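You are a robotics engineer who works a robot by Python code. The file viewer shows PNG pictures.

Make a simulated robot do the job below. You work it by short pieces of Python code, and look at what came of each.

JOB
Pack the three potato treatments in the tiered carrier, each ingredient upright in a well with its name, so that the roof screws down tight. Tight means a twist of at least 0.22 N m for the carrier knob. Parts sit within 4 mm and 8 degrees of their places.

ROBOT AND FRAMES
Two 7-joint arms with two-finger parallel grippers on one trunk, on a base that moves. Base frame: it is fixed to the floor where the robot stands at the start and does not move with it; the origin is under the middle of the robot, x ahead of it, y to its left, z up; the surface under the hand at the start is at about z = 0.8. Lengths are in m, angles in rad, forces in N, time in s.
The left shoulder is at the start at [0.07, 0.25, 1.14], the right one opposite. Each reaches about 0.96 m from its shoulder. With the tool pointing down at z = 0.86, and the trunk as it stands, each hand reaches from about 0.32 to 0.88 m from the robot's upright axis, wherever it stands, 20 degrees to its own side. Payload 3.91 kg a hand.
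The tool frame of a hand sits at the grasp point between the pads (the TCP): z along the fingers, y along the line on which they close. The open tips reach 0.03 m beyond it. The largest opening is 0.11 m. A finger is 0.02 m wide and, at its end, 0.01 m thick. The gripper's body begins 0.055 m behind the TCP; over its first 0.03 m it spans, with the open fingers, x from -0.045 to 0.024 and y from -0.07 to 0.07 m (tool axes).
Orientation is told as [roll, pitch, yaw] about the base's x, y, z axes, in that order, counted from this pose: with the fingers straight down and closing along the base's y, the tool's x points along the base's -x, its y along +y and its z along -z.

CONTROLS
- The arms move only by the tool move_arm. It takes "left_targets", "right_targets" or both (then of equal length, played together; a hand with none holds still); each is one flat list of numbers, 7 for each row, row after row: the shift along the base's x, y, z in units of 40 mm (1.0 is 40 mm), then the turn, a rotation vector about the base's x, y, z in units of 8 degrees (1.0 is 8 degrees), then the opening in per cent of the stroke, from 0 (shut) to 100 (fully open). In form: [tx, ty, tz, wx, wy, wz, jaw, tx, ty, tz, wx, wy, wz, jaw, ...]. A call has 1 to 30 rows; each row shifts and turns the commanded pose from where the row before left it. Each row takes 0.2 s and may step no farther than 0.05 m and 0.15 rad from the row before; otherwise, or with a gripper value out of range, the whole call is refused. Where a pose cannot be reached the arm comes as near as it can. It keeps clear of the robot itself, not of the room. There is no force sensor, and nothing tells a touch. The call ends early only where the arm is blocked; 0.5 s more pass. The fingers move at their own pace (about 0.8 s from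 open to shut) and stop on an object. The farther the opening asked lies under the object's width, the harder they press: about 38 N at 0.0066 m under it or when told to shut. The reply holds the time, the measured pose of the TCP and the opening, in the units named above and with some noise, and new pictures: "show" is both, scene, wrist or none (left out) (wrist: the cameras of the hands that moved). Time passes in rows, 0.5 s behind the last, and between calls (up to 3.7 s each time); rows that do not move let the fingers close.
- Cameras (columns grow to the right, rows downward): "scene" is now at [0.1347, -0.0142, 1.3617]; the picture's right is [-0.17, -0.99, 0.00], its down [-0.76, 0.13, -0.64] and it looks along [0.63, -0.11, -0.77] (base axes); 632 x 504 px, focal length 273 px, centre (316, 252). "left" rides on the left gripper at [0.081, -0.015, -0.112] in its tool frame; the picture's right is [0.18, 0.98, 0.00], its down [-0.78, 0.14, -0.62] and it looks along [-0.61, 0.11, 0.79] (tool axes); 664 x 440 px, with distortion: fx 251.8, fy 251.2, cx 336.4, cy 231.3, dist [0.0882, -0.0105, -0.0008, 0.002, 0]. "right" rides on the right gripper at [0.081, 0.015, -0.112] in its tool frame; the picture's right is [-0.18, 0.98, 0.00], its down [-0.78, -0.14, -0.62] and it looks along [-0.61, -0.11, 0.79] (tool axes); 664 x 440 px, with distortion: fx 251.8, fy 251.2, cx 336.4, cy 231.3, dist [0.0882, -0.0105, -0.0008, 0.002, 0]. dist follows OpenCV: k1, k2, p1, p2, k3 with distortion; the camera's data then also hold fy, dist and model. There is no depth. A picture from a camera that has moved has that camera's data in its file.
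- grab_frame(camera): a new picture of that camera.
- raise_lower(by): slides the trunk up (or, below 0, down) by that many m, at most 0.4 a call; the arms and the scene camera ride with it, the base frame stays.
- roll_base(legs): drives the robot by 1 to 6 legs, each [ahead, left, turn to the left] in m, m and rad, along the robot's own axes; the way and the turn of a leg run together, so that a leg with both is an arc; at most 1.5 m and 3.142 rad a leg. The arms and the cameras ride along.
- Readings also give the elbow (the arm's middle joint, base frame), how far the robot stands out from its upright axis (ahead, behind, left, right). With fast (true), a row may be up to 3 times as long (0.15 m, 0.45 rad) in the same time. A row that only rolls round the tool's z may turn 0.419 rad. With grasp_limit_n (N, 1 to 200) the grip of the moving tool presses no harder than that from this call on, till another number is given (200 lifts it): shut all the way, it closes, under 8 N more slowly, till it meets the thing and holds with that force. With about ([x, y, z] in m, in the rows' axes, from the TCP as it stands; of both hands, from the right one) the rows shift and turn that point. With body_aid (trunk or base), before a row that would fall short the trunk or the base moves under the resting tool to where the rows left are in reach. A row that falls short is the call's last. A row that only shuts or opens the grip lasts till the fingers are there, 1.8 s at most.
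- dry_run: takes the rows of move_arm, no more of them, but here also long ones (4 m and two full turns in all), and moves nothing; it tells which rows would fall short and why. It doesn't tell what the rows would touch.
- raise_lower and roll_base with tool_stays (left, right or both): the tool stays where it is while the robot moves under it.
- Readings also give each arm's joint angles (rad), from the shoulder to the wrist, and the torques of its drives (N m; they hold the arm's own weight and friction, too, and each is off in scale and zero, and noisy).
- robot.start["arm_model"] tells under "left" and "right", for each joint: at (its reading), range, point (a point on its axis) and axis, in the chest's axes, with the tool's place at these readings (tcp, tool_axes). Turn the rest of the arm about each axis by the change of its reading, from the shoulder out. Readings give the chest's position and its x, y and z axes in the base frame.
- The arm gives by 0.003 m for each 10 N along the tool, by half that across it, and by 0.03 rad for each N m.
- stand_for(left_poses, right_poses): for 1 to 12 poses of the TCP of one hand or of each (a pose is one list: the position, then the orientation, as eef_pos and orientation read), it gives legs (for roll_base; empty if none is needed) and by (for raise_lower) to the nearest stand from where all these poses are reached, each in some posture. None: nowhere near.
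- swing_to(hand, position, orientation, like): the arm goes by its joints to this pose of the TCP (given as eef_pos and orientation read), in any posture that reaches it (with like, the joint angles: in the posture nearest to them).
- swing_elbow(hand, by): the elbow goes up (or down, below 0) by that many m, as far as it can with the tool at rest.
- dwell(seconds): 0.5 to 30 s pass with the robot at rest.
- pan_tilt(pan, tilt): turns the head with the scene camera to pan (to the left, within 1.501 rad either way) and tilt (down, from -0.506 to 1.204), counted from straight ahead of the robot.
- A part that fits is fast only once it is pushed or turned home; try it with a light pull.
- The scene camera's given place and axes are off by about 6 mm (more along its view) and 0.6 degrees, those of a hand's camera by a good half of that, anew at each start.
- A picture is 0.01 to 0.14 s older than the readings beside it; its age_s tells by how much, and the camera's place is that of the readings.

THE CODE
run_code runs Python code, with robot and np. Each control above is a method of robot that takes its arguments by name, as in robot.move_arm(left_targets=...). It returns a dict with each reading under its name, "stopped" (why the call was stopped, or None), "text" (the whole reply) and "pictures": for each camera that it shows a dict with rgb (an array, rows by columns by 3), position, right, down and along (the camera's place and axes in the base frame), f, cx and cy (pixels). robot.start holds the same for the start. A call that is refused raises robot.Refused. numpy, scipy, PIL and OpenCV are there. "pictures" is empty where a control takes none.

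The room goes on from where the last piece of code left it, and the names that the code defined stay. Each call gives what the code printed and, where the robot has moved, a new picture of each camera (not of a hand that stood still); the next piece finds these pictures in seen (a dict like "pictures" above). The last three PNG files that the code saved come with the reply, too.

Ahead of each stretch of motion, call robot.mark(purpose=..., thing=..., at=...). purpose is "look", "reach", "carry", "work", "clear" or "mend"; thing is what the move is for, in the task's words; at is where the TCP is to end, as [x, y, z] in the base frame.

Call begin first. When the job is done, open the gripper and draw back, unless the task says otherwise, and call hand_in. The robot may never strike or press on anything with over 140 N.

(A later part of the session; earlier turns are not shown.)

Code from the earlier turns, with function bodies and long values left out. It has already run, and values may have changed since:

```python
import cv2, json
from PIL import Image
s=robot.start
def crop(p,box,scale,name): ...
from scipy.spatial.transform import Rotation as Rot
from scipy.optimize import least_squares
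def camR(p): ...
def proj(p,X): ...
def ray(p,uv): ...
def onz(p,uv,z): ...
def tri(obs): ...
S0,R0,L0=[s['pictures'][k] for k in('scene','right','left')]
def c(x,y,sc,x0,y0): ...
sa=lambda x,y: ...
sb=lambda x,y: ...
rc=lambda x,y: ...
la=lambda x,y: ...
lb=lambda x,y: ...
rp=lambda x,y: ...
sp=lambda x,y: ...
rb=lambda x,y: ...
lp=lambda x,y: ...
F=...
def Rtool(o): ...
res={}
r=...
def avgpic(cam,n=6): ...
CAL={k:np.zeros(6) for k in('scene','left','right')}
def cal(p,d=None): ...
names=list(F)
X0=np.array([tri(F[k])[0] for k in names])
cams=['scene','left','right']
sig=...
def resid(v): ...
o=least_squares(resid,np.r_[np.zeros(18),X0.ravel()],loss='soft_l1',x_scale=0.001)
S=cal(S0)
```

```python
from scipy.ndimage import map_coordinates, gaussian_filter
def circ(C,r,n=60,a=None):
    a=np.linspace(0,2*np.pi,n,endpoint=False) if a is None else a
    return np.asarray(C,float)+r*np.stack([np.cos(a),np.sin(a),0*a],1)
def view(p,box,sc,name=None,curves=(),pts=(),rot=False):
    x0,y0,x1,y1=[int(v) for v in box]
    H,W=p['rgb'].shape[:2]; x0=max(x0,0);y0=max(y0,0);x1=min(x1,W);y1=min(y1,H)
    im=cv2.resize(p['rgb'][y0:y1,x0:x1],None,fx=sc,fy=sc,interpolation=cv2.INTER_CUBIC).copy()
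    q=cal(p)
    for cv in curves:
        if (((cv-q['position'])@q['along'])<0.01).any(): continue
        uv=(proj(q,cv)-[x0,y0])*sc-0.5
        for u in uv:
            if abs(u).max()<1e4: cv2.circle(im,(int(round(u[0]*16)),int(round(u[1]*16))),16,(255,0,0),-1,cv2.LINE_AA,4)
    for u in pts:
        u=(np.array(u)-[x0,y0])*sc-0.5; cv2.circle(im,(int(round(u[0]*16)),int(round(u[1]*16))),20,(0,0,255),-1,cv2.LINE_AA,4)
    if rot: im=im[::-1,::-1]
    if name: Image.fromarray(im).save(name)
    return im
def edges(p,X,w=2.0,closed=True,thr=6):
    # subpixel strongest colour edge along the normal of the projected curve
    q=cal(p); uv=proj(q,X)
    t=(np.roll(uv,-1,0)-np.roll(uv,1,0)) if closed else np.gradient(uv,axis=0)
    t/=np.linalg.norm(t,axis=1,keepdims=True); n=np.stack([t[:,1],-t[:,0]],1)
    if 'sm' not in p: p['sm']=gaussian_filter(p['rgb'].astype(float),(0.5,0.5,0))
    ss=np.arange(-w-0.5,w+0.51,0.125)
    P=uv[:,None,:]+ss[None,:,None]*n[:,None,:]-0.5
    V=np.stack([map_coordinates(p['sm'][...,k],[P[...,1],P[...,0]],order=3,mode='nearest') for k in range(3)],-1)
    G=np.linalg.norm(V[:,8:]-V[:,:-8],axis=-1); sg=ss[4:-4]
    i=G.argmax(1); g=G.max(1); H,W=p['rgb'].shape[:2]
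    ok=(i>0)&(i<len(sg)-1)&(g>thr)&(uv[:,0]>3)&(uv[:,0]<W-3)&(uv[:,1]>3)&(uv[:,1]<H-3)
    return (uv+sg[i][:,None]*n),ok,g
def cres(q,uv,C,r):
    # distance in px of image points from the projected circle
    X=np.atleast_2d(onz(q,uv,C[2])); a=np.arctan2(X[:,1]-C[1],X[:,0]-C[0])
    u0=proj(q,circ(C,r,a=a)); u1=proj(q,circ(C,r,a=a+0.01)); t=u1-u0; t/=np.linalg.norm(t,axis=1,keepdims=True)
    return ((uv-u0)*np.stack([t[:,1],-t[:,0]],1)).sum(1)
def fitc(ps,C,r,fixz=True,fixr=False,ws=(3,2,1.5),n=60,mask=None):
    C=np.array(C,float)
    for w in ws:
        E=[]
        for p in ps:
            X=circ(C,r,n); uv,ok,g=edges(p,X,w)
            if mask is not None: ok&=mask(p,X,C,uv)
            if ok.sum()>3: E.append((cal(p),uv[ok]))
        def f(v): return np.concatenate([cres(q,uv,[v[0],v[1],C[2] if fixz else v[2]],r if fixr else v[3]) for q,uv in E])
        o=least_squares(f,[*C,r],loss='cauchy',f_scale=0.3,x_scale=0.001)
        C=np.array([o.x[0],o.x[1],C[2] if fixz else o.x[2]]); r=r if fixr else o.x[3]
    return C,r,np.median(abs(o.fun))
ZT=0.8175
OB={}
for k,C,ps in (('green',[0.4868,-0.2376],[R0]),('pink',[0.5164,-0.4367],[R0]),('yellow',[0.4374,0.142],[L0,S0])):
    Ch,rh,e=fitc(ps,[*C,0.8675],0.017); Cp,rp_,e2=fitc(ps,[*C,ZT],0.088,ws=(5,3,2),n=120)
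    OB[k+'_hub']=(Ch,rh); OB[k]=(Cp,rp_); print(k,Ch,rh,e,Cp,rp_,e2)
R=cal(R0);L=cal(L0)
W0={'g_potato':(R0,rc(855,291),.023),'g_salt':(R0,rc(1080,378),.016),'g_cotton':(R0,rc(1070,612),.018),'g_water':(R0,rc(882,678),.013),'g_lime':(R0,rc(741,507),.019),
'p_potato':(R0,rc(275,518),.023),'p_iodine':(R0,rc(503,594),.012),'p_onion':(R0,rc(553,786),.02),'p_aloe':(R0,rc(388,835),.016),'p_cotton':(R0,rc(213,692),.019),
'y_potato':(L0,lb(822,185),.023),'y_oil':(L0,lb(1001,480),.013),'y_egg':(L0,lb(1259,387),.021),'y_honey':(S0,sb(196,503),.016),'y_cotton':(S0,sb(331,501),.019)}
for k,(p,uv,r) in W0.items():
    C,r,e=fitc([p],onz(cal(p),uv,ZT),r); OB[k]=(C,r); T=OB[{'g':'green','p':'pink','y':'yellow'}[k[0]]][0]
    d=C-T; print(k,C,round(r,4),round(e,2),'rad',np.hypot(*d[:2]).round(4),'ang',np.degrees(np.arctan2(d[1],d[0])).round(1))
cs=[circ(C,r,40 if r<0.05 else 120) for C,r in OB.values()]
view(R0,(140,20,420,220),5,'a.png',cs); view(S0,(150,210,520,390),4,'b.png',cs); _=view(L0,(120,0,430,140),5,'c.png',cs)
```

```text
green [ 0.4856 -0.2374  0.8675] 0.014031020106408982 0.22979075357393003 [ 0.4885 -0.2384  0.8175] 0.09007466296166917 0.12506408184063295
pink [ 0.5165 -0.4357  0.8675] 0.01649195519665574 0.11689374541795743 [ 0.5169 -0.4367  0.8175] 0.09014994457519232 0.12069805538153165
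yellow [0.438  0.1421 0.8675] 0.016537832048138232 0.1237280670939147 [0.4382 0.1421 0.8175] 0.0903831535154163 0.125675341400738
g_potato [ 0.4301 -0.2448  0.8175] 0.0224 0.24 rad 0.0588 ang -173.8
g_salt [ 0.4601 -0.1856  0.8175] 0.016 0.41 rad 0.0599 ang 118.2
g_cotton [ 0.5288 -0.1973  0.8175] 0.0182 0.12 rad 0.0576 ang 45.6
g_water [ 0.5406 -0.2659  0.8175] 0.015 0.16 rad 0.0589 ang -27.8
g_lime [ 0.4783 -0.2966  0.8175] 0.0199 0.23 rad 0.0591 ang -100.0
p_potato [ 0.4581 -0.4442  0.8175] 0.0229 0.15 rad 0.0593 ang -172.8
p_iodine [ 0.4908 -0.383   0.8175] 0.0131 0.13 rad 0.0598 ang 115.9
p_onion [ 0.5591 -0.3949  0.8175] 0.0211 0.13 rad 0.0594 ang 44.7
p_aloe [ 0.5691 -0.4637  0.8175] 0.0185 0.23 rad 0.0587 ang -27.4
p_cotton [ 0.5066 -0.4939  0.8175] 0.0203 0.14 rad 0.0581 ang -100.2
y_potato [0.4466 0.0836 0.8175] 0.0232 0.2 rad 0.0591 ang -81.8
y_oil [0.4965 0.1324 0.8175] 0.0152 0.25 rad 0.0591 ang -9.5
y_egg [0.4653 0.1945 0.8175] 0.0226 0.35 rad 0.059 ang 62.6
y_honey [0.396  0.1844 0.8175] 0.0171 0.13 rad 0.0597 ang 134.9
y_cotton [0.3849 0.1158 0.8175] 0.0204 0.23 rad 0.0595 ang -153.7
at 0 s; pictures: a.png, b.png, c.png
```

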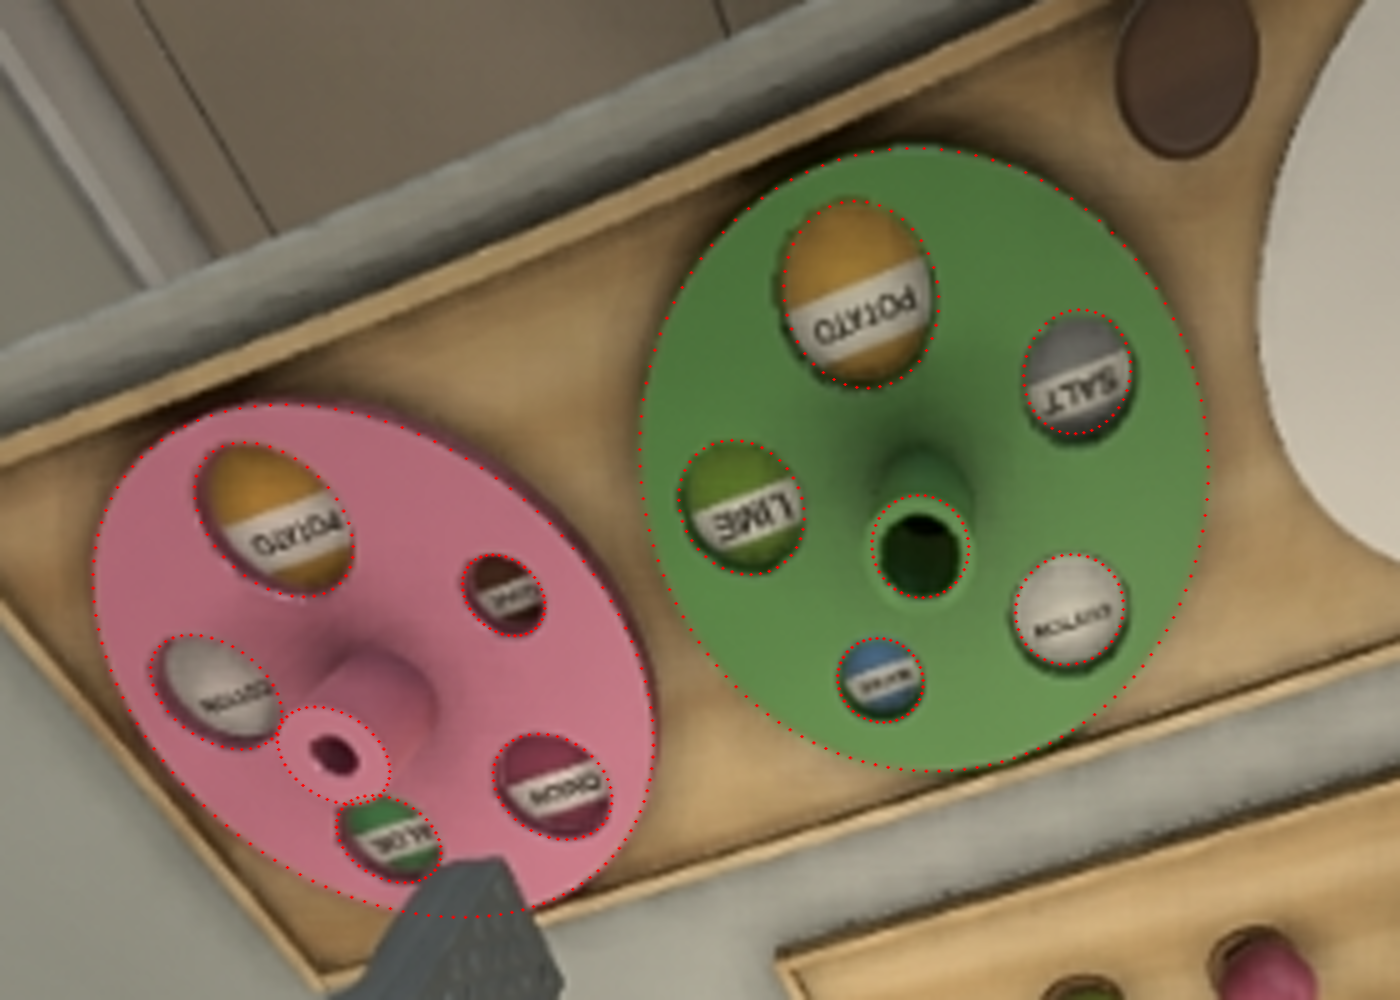

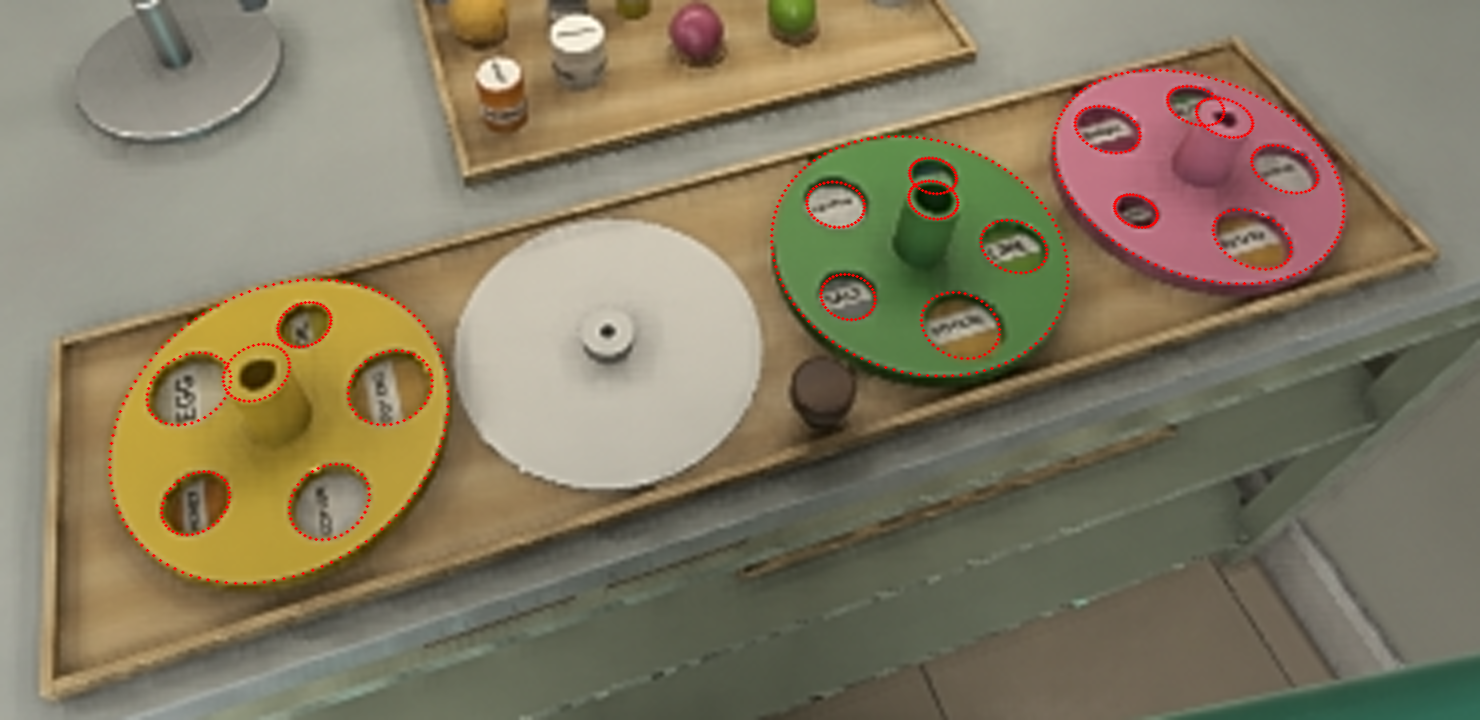

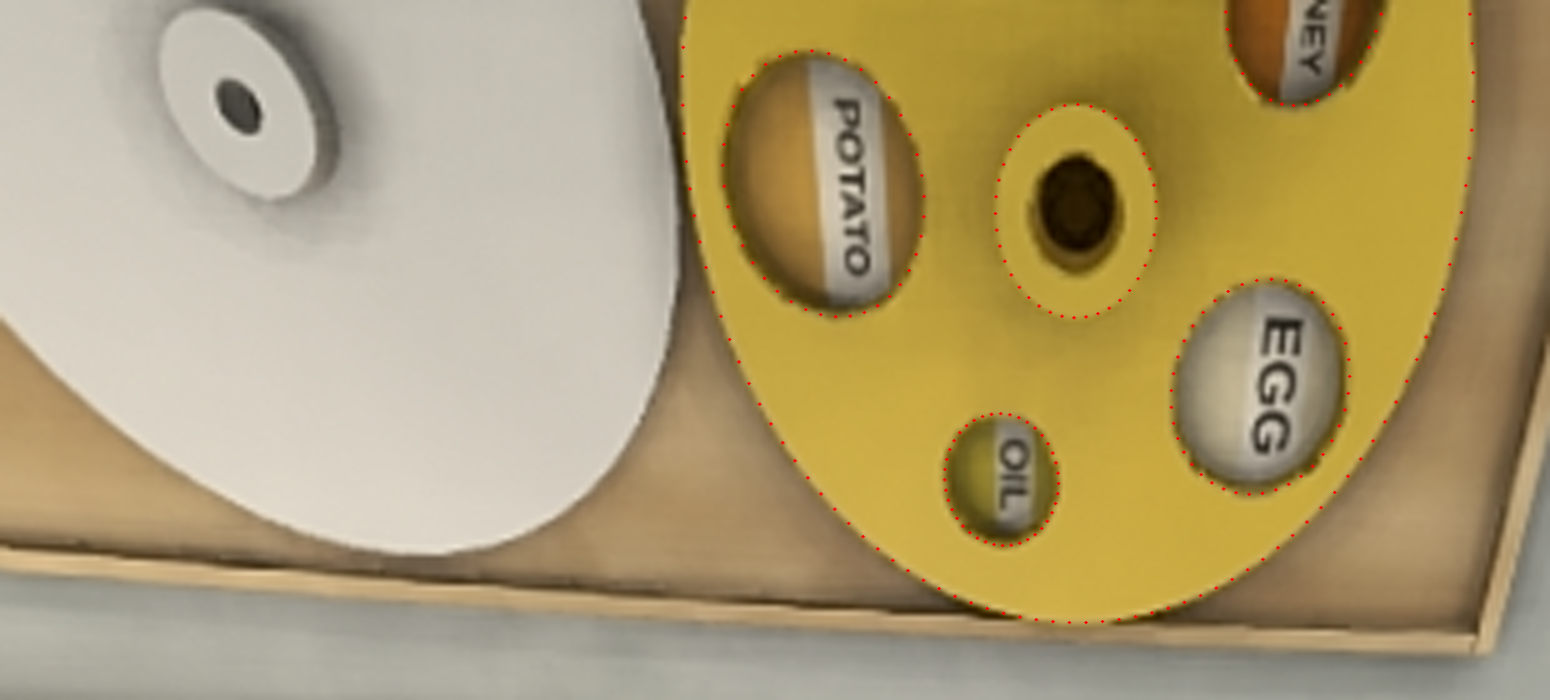

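```python
S=cal(S0)
I0={'water':(sa(133,241),0.858,.008),'honey':(sa(244,478),0.848,.014),'salt':(sa(361,313),0.843,.014),'cot2':(sa(381,407),0.848,.017),'oil':(sa(476,273),0.858,.009),
'iodine':(sa(616,231),0.858,.008),'cot3':(sa(635,137),0.848,.017),'egg':(sa(732,211),0.855,.019),'aloe':(sa(761,97),0.848,.015),'cot1':(sa(936,267),0.848,.017)}
ING={}
for k,(uv,z,r) in I0.items():
    C,r,e=fitc([S0],onz(S,uv,z),r,ws=(1.5,1)); ING[k]=(C,r); print(k,C,round(r,4),round(e,2))
for k,uv in {'potA':sa(208,372),'potB':sa(340,238),'potC':sa(498,205),'lime':sa(757,368),'onion':sa(590,405)}.items():
    C=onz(S,uv,0.827); ING[k]=(C,0.02); print(k,C)
cs=[circ(C,r,30) for C,r in ING.values()]+[circ([C[0],C[1],0.804],r,30) for C,r in ING.values()]
view(S0,(240,160,410,265),8,'a.png',cs); view(L0,(0,130,280,290),5,'b.png',cs)
import matplotlib; matplotlib.use('Agg'); import matplotlib.pyplot as plt
def plan_plot(extra=None,name='c.png'):
    fig,ax=plt.subplots(figsize=(13,8))
    for k,(C,r) in list(ING.items())+list(OB.items()):
        ax.add_patch(plt.Circle((C[1],C[0]),r,fill=False)); ax.text(C[1],C[0],k,ha='center',fontsize=8)
    ax.add_patch(plt.Circle((0.231,0.741),0.065,fill=False))
    ax.set_xlim(0.35,-0.56); ax.set_ylim(0.3,0.92); ax.set_aspect('equal'); ax.grid()
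    if extra: extra(ax)
    fig.tight_layout(); fig.savefig(name); plt.close(fig)
plan_plot()
```

```text
water [0.7885 0.0378 0.858 ] 0.0093 0.1
honey [0.6513 0.0036 0.848 ] 0.0146 0.12
salt [ 0.7447 -0.0517  0.843 ] 0.0144 0.12
cot2 [ 0.6813 -0.0525  0.848 ] 0.0185 0.02
oil [ 0.7444 -0.1006  0.858 ] 0.0097 0.12
iodine [ 0.7616 -0.1631  0.858 ] 0.0091 0.12
cot3 [ 0.8369 -0.188   0.848 ] 0.0185 0.11
egg [ 0.7692 -0.2159  0.855 ] 0.0202 0.12
aloe [ 0.8565 -0.2522  0.848 ] 0.0157 0.13
cot1 [ 0.7263 -0.2947  0.848 ] 0.0183 0.11
potA [0.7377 0.0139 0.827 ]
potB [ 0.8159 -0.0499  0.827 ]
potC [ 0.8271 -0.123   0.827 ]
lime [ 0.7006 -0.2118  0.827 ]
onion [ 0.6907 -0.1389  0.827 ]
Traceback (most recent call last):
  File "code8", line 12, in <module>
    import matplotlib; matplotlib.use('Agg'); import matplotlib.pyplot as plt
    ^^^^^^^^^^^^^^^^^
ModuleNotFoundError: No module named 'matplotlib'
at 0 s; pictures: a.png, b.png
```

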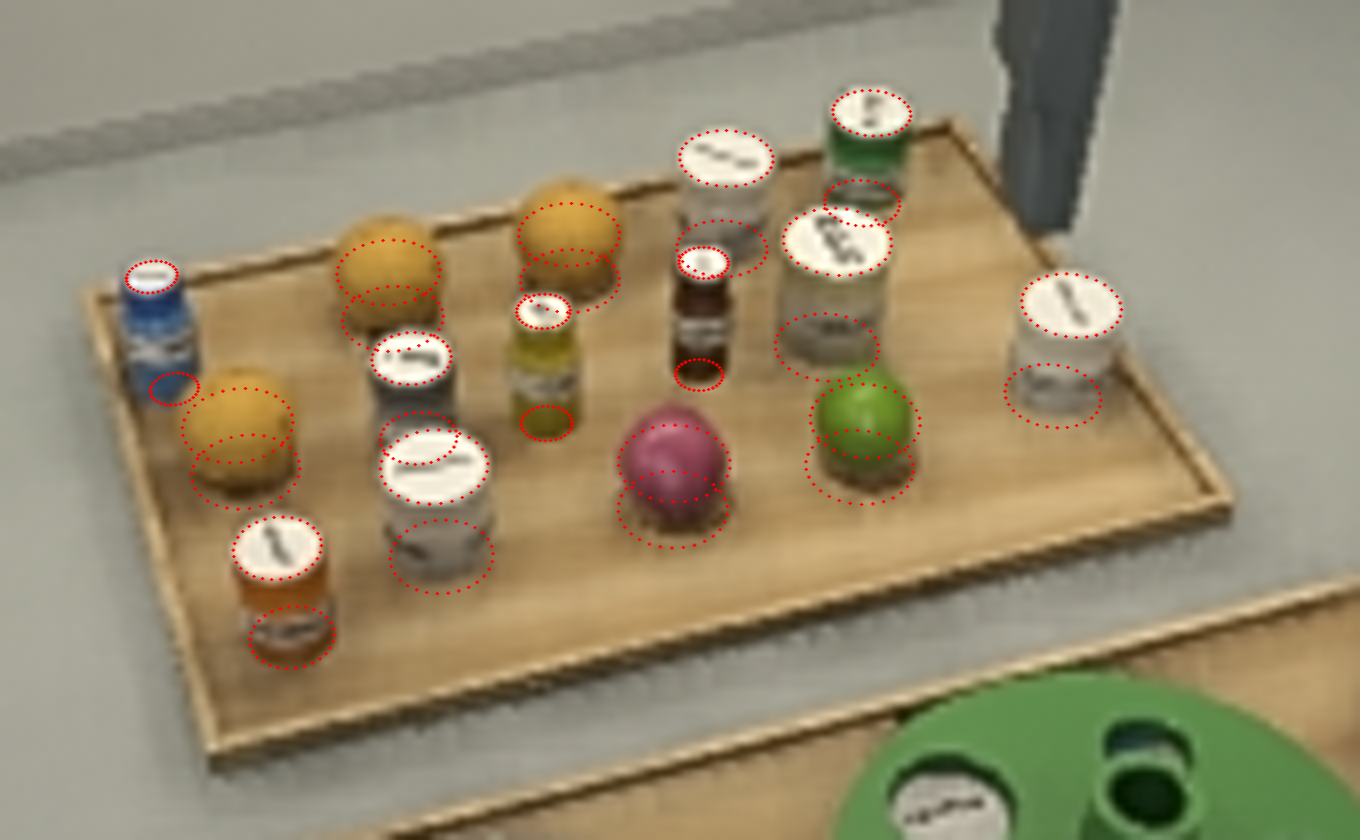

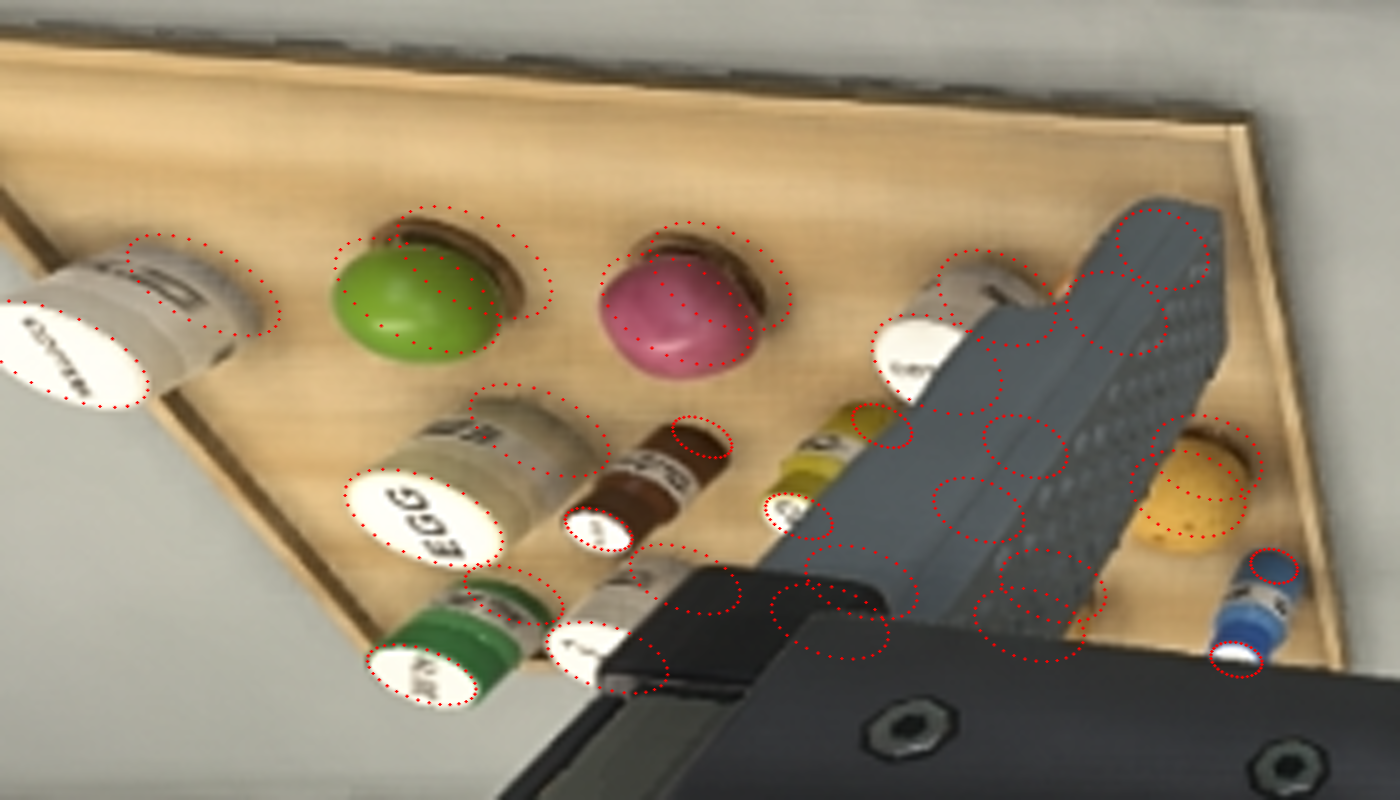

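```python
AM=s['arm_model']; STATE={'r':s}
def fk(h,q,chest=None,axes=None):
    m=AM[h]; R=np.eye(3); t=np.zeros(3); pts=[]
    for i in range(7):
        a=np.array(m['axis'][i]); a/=np.linalg.norm(a); p=np.array(m['point'][i]); pts.append(R@p+t)
        Ri=Rot.from_rotvec(a*(q[i]-m['at'][i])).as_matrix()
        t=R@(p-Ri@p)+t; R=R@Ri
    C=np.array(STATE['r']['chest position'] if chest is None else chest); A=np.array(STATE['r']['chest axes']).T
    return A@(R@np.array(m['tcp'])+t)+C, A@R@np.array(m['tool_axes']).T, np.array(pts)@A.T+C
def ik(h,P,R,q0,chest=None,w=0.002):
    lo,hi=np.array(AM[h]['range']).T
    q0=np.clip(q0,lo+1e-3,hi-1e-3)
    def f(q):
        p,r,_=fk(h,q,chest); return np.r_[p-P,0.2*Rot.from_matrix(r@R.T).as_rotvec(),w*(q-q0)]
    o=least_squares(f,q0,bounds=(lo,hi)); return o.x,np.linalg.norm(o.fun[:6])
def Rg(yaw,tilt):
    # yaw about z; tilt: the fingers lean ahead (along the yawed x)
    return Rot.from_euler('z',yaw,degrees=True).as_matrix()@Rot.from_euler('y',-tilt,degrees=True).as_matrix()@np.diag([-1.,1,-1])
print(Rg(0,20))
for h in('left','right'):
    p,r,pts=fk(h,s[h+'_joint angles']); print(p,np.array(s[h+'_eef_pos']),pts[3],s[h+'_elbow'])
# finger model overlay
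def fingerpts(P,R,w,th=0.01):
    out=[]
    for sg in(-1,1):
        for x in(-.01,.01):
            for y in (w/2,w/2+th):
                out.append(np.array([[x,sg*y,z] for z in np.linspace(-.055,.03,18)]))
    return [o@R.T+P for o in out]
for h,p,n in(('left',L0,'a.png'),('right',R0,'b.png')):
    Rt=Rtool(s[h+'_orientation']); sg=-1 if h=='left' else 1
    P=p['position']-Rt@np.array([.081,sg*.015,-.112]); print(h,P)
    view(p,(90,140,580,360),3,n,fingerpts(P,Rt,0.11))
_=view(S0,(350,40,510,200),7,'c.png',fingerpts(P,Rt,0.11))
```

```text
[[-0.9397  0.      0.342 ]
 [ 0.      1.      0.    ]
 [-0.342   0.     -0.9397]]
[0.5062 0.1569 1.0876] [0.5101 0.1554 1.0842] [0.402  0.4748 1.1178] [0.3997, 0.4747, 1.1162]
[ 0.449  -0.2143  1.145 ] [ 0.4527 -0.2144  1.1434] [ 0.3529 -0.5327  1.1717] [0.3498, -0.5331, 1.1701]
left [0.5079 0.1573 1.0867]
right [ 0.4533 -0.2155  1.1413]
at 0 s; pictures: a.png, b.png, c.png
```

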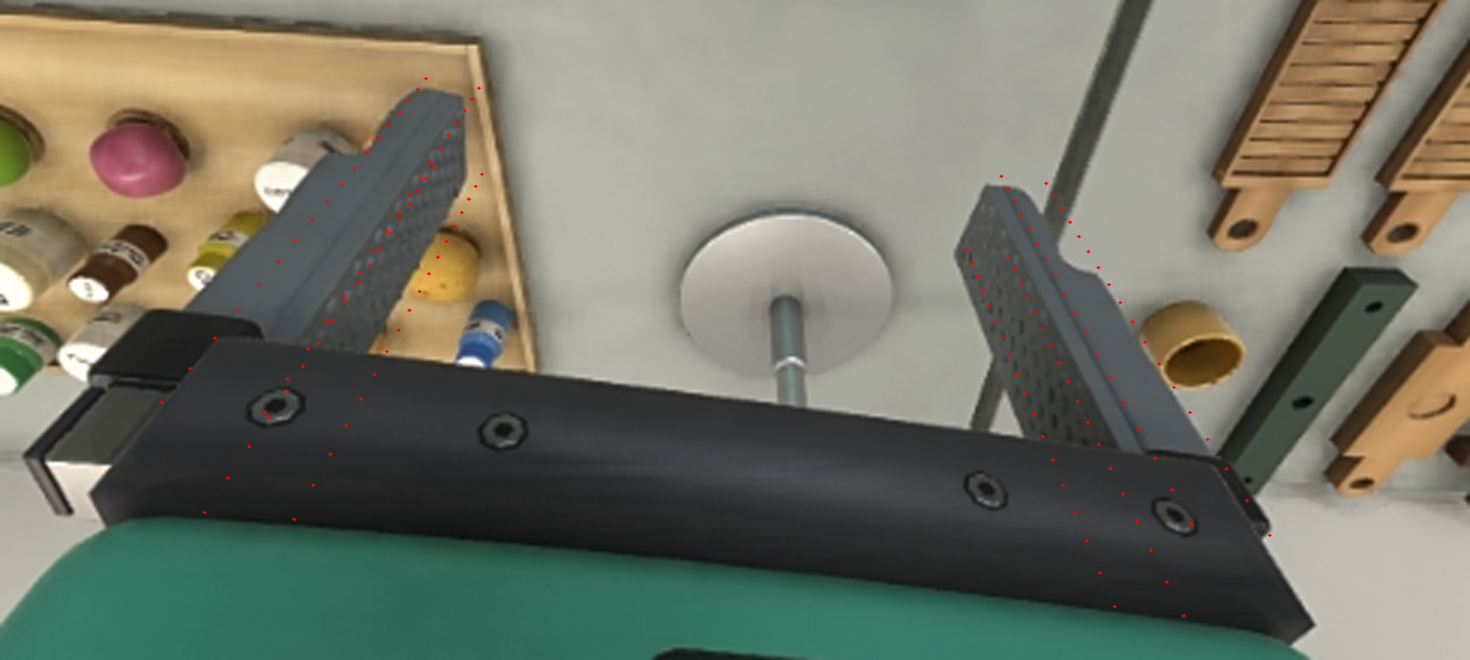

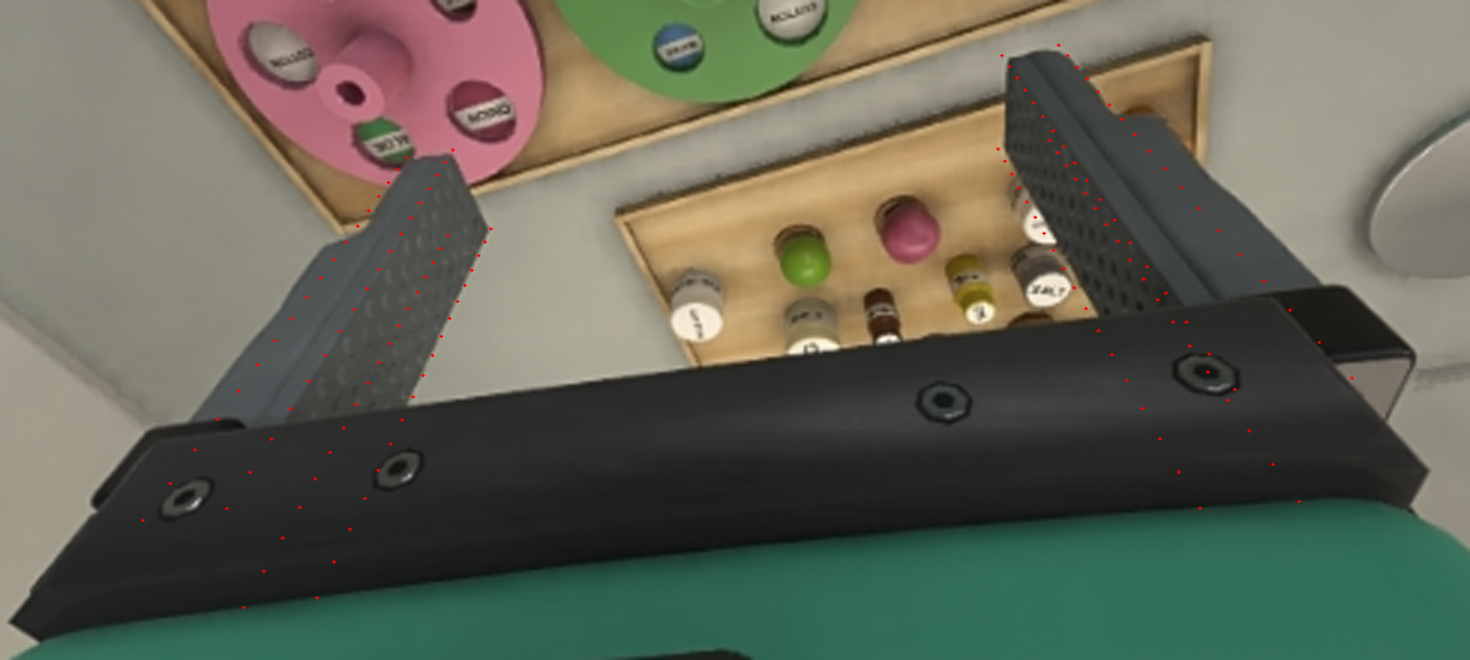

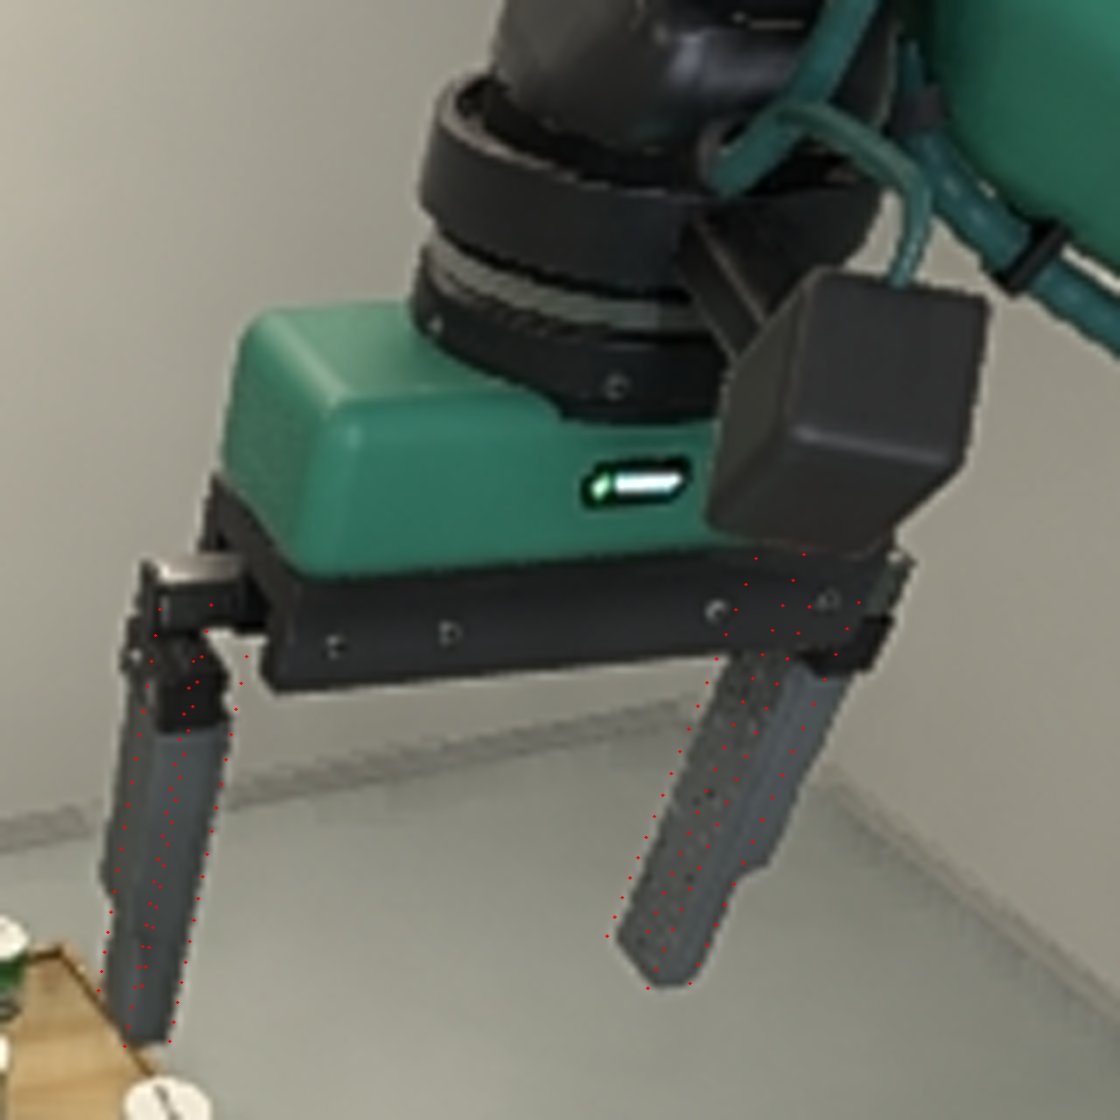

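```python
ZF=0.807
DIM={'potA':(.021,.046),'potB':(.021,.046),'potC':(.021,.046),'onion':(.019,.042),'lime':(.018,.042),'cot1':(.018,.041),'cot2':(.018,.041),'cot3':(.018,.041),
'egg':(.0205,.048),'aloe':(.0165,.041),'honey':(.015,.041),'salt':(.015,.036),'oil':(.013,.051),'water':(.013,.051),'iodine':(.011,.051)}
POS={k:np.array([*ING[k][0][:2],ZF]) for k in DIM}
def boxpts(x,y,z,d=0.003):
    g=[np.linspace(a,b,max(2,int(abs(b-a)/d)+1)) for a,b in(x,y,z)]
    P=np.stack(np.meshgrid(*g,indexing='ij'),-1); m=np.zeros(P.shape[:3],bool)
    m[[0,-1]]=1;m[:,[0,-1]]=1;m[:,:,[0,-1]]=1
    return P[m]
BODY=boxpts((-.045,.024),(-.07,.07),(-.12,-.055),.008)
def grip_pts(h,w):
    o=[BODY]
    for sg in(-1,1):
        o.append(boxpts((-.01,.01),(sg*w/2,sg*(w/2+.0105)),(.006,.03)))
        o.append(boxpts((-.011,.011),(sg*w/2,sg*(w/2+.015)),(-.055,.006)))
    sg=-1 if h=='left' else 1
    A=np.array([[-sg*.18,.98,0],[-.78,-sg*.14,-.62],[-.61,-sg*.11,.79]])
    o.append(boxpts((-.018,.018),(-.018,.018),(-.035,.003),.006)@A+[.081,sg*.015,-.112])
    return np.vstack(o)
def dcyl(X,C,r,z0,z1):
    a=np.hypot(X[:,0]-C[0],X[:,1]-C[1])-r; b=np.maximum(X[:,2]-z1,z0-X[:,2])
    return np.where((a>0)&(b>0),np.hypot(a,b),np.maximum(a,b)).min()
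def clear(h,P,R,w,cyls):
    X=grip_pts(h,w)@R.T+P; d={k:dcyl(X,*c) for k,c in cyls.items()}; k=min(d,key=d.get); return d[k],k
def cyl_items(pos,skip=()):
    return {k:(p,DIM[k][0],p[2],p[2]+DIM[k][1]) for k,p in pos.items() if k not in skip}
def cyl_hubs(): return {k+'_hub':(OB[k][0],.0165,.8,.868) for k in('green','yellow','pink')}
TIPH=0.018
def tcp_for(B,R,tiph=TIPH,ax=0.018):
    # item axis through B crosses the finger centre line 'ax' beyond the TCP; finger tip centre tiph above B
    z=R[:,2]; P=np.array(B,float)-ax*z; P[2]=B[2]+tiph-0.03*z[2]; return P
SEQ=[('left','honey','y_honey'),('left','cot2','y_cotton'),('left','potA','y_potato'),('left','oil','y_oil'),('left','egg','y_egg'),
('right','lime','g_lime'),('right','salt','g_salt'),('right','water','g_water'),('right','potB','g_potato'),('right','cot1','g_cotton'),
('right','onion','p_onion'),('right','iodine','p_iodine'),('right','potC','p_potato'),('right','cot3','p_cotton'),('right','aloe','p_aloe')]
SH={'left':np.array([.071,.25,1.141]),'right':np.array([.071,-.25,1.141])}
pos=dict(POS); yaws=np.arange(-60,61,15); print(yaws)
for h,k,wl in SEQ:
    for nm,B in(('pick',pos[k]),('put ',np.array([*OB[wl][0][:2],ZF+.002]))):
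        out=[]
        for y in yaws:
            R=Rg(y,15); P=tcp_for(B,R); d,_=clear(h,P,R,2*DIM[k][0]+.012,{**cyl_items(pos,[k]),**cyl_hubs()})
            out.append('%4.0f/%3.0f'%(d*1000,1000*np.linalg.norm(P-.19*R[:,2]-SH[h])))
        print('%-6s'%k,nm,' '.join(out))
    pos[k]=B
print(np.linalg.norm(np.diff(np.array(AM['left']['point'])[[1,3,5]],axis=0),axis=1))
```

```text
[-60 -45 -30 -15   0  15  30  45  60]
honey  pick   31/597   30/590   23/586   16/586   12/590    9/598   10/608    7/621    8/635
honey  put    29/315   35/306   29/299   22/296   15/297   10/302    7/310    7/322    5/334
cot2   pick   13/645   18/639   26/636   29/637   29/642   28/650   26/661   19/674   13/688
cot2   put     4/317    4/309    9/305   15/306   15/310   17/318   22/328   27/341   20/354
potA   pick    1/675    3/667    8/663   11/662   11/665    9/672    8/681   14/694   20/707
potA   put    19/382   11/375    1/371   -3/372    0/376    0/384    3/395    7/407   10/421
oil    pick   13/722    6/716    2/713    2/714    4/719    3/728    2/739    8/752   15/766
oil    put     5/417   12/408   12/403   12/401   16/403   17/409   10/418    4/430    5/443
egg    pick   10/798   14/793    5/792   -2/795    0/802    0/812    3/824    9/837    8/851
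egg    put     6/381    2/371    1/363   -0/359   -3/360    4/364   13/371   12/382   14/395
lime   pick   27/617   24/605   17/596   13/589   15/586   15/587   17/592   21/601   28/612
lime   put     9/394    1/383    0/375    3/371    3/371    6/374   11/382   19/392   26/405
salt   pick   17/699   21/686   27/674   35/665   41/659   36/657   29/658   22/664   17/672
salt   put    34/392   28/380   22/369   14/361   10/356    7/356    7/359    5/366    3/377
water  pick   56/774   49/761   43/748   39/738   36/731   37/727   35/727   33/731   36/739
water  put    14/455   15/444   15/435   21/430   16/428    8/431    3/437    6/447    8/458
potB   pick   35/766   26/753   18/742   13/733   10/727   11/725    8/727   12/733   21/741
potB   put     3/351    8/339   10/330   12/324   13/322   14/324   10/329   11/338    8/350
cot1   pick   65/637   61/626   67/618   76/613   79/612   81/615   89/622   96/631   89/643
cot1   put     2/454    2/441    0/431   -2/424    5/420   13/420   14/424   16/432   14/443
onion  pick   35/622   44/609   51/598   54/590   47/586   39/585   31/588   26/595   23/605
onion  put     3/482    3/474    1/468   -0/467    6/469   15/475   22/485   30/496   22/510
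iodine pick   24/685   23/672   25/662   28/655   33/651   38/651   33/655   30/663   29/673
iodine put    22/415   27/406   21/401   15/400   12/402   10/409   11/419    8/430    6/444
potC   pick   30/757   22/744   13/733    8/725    6/721    5/721    3/724    9/731   18/741
potC   put     4/402    9/396   16/393   16/394   20/399   26/407   26/418   18/431    9/445
cot3   pick   37/754   30/742   22/732   16/725   12/722   12/723   10/728   10/736   16/746
cot3   put     8/465   -0/459   -1/457    2/459    2/464    5/473    7/485    9/498    9/512
aloe   pick  225/767  227/755  205/747  187/741  174/739  175/741  181/747  187/756  200/767
aloe   put    13/510   11/503   13/499   10/499   12/503    7/511    1/522    2/534    5/548
[0.4005 0.3706]
at 0 s; pictures: none, as the robot has not moved
```

```python
from scipy.spatial.transform import Slerp
CMD={h:{'P':np.array(s[h+'_eef_pos']),'R':Rg(0,0),'w':0.11} for h in('left','right')}
LOG=[]; PICS=[]
def plan(h,wps,v=0.045,acc=0.016,blend=0.04,start=None):
    c0=CMD[h] if start is None else start
    Ps=[c0['P']];Rs=[c0['R']];Ws=[c0['w']];Vs=[];Bs=[0]
    for w in wps:
        Ps.append(np.array(w.get('P',Ps[-1]),float));Rs.append(w.get('R',Rs[-1]));Ws.append(w.get('w',Ws[-1]));Vs.append(w.get('v',v));Bs.append(w.get('b',blend))
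    Ps=np.array(Ps);n=len(Ps)-1; L=np.linalg.norm(np.diff(Ps,axis=0),axis=1)
    u=np.linspace(0,n,n*300+1); P=np.stack([np.interp(u,range(n+1),Ps[:,k]) for k in range(3)],1)
    for i in range(1,n):
        if L[i-1]<1e-6 or L[i]<1e-6 or Bs[i]<=0: continue
        fa=min(Bs[i]/L[i-1],0.5 if i>1 else 0.9); fb=min(Bs[i]/L[i],0.5 if i<n-1 else 0.9)
        A=Ps[i]+(Ps[i-1]-Ps[i])*fa; B=Ps[i]+(Ps[i+1]-Ps[i])*fb
        m=(u>i-fa)&(u<i+fb); t=np.where(u[m]<i,0.5*(u[m]-(i-fa))/fa,0.5+0.5*(u[m]-i)/fb)[:,None]
        P[m]=(1-t)**2*A+2*t*(1-t)*Ps[i]+t*t*B
    sl=Slerp(range(n+1),Rot.from_matrix(np.array(Rs))); RR=sl(u)
    dth=(RR[1:]*RR[:-1].inv()).magnitude(); e=np.maximum(np.linalg.norm(np.diff(P,axis=0),axis=1),dth*0.335)+1e-7
    vl=np.array(Vs)[np.minimum(u.astype(int),n-1)].astype(float); vl[0]=vl[-1]=0.002
    for i in range(1,len(u)): vl[i]=min(vl[i],np.sqrt(vl[i-1]**2+2*acc*e[i-1]))
    for i in range(len(u)-2,-1,-1): vl[i]=min(vl[i],np.sqrt(vl[i+1]**2+2*acc*e[i]))
    t=np.r_[0,np.cumsum(2*e/(vl[1:]+vl[:-1]))]; N=max(1,int(np.ceil(t[-1]))); uk=np.interp(np.linspace(0,t[-1],N+1)[1:],t,u)
    Pk=np.stack([np.interp(uk,u,P[:,k]) for k in range(3)],1); Rk=sl(np.clip(uk,0,n)).as_matrix(); Wk=np.interp(uk,range(n+1),Ws)
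    return [dict(P=a,R=b,w=c_) for a,b,c_ in zip(Pk,Rk,Wk)]
def rows(h,poses,start=None):
    c0=CMD[h] if start is None else start; out=[]
    for p in poses:
        out+=[*((p['P']-c0['P'])/0.04),*(Rot.from_matrix(p['R']@c0['R'].T).as_rotvec(degrees=True)/8),float(np.clip(p['w']/0.11*100,0,100))]; c0=p
    return [float(x) for x in out]
def report(h,r):
    P=np.array(r[h+'_eef_pos']); R=Rtool(r[h+'_orientation'])
    e=Rot.from_matrix(R@CMD[h]['R'].T).as_rotvec()
    print(h,'t',r['time'],'stopped',r['stopped'],'P',P,'dP mm',np.round((P-CMD[h]['P'])*1000,1),'dR',np.round(e,4),'w',r[h+'_gripper_width'],'\n   q',r[h+'_joint angles'],'elb',r[h+'_elbow'],'chest',r['chest position'],'base',r['robot x, y, heading'])
def run(h,poses,show='none',quiet=False,**kw):
    assert len(poses)<=30,len(poses)
    r=robot.move_arm(**{h+'_targets':rows(h,poses)},show=show,**kw)
    CMD[h]=dict(poses[-1]); STATE['r']=r; LOG.append((h,dict(CMD[h]),{k:v for k,v in r.items() if k!='pictures'}))
    if not quiet: report(h,r)
    if r['stopped']: print(r['text']); raise RuntimeError('stopped: %s'%r['stopped'])
    return r
def dry(h,poses,start=None):
    r=robot.dry_run(**{h+'_targets':rows(h,poses)}); print(len(poses),r['text']); return r
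def snap(cam,n=4,tag=''):
    p=avgpic(cam,n); p['tag']=tag; p['cmd']={h:dict(CMD[h]) for h in CMD}; p['read']=LOG[-1][2] if LOG else None; PICS.append(p); return p
for p in(S0,L0,R0): p['tag']='start'; p['cmd']={h:dict(CMD[h]) for h in CMD}; p['read']=s; PICS.append(p)
UP=np.array([0,0,1.])
R=Rg(-35,15); P=tcp_for(POS['honey'],R)
ps=plan('left',[dict(P=P+UP*0.11,R=R,w=0.046),dict(P=P+UP*0.06)])
for p in ps: print(p['P'],p['w'].round(3))
dry('left',ps)
```

```text
[0.5157 0.1493 1.0793] 0.107
[0.5302 0.1336 1.0666] 0.101
[0.5533 0.1085 1.0464] 0.09
[0.5789 0.0807 1.0239] 0.078
[0.6046 0.0529 1.0015] 0.066
[0.63   0.0253 0.9786] 0.054
[0.6449 0.009  0.948 ] 0.046
[0.6474 0.0063 0.9236] 0.046
[0.6474 0.0063 0.914 ] 0.046
9 every row is in reach
at 0 s; pictures: scene
```

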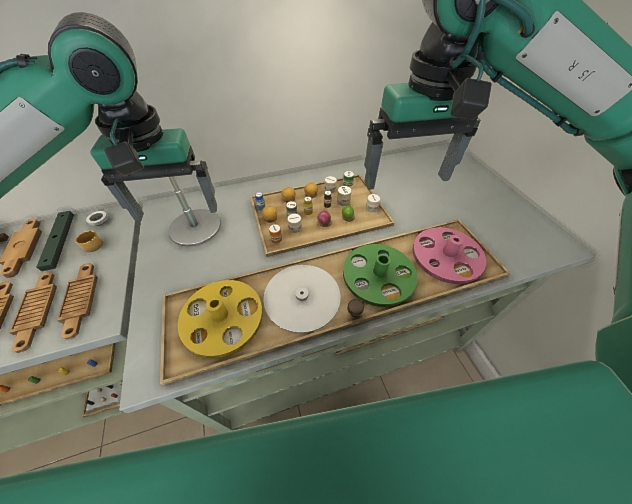

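```python
robot.mark(purpose='reach',thing='honey',at=[float(x) for x in P])
r=run('left',ps)
L1=snap('left',tag='above honey'); S1=snap('scene',tag='above honey')
def camtool(p):
    h=p['cam']; rd=p['read']; Rt=Rtool(rd[h+'_orientation']); c=p['cmd'][h]
    print(p['tag'],'vs read',Rt.T@(p['position']-rd[h+'_eef_pos']),Rot.from_matrix(Rt.T@camR(p)).as_rotvec(),'vs cmd',c['R'].T@(p['position']-c['P']),Rot.from_matrix(c['R'].T@camR(p)).as_rotvec())
camtool(L0);camtool(L1)
cs=[circ(C,r,30) for C,r in ING.values()]
_=view(L1,(0,0,664,330),2.3,'a.png',cs)
```

```text
left t 2.8 stopped None P [0.6458 0.0082 0.9148] dP mm [-1.6  1.9  0.8] dR [ 0.0067  0.0012 -0.0009] w 0.0458 
   q [1.407, 0.361, -1.461, 1.567, 1.269, -1.407, 0.59] elb [0.446, 0.3706, 1.0879] chest [0.0056, -0.001, 1.146] base [0.0018, -0.0006, -0.002]
start vs read [ 0.0832 -0.0131 -0.1145] [-0.5526 -0.462   1.3329] vs cmd [ 0.083  -0.0129 -0.1147] [-0.5509 -0.461   1.3353]
above honey vs read [ 0.082  -0.0152 -0.1142] [-0.5501 -0.459   1.3355] vs cmd [ 0.0836 -0.015  -0.1159] [-0.5502 -0.4529  1.3398]
at 3 s; pictures: scene, left, a.png
```

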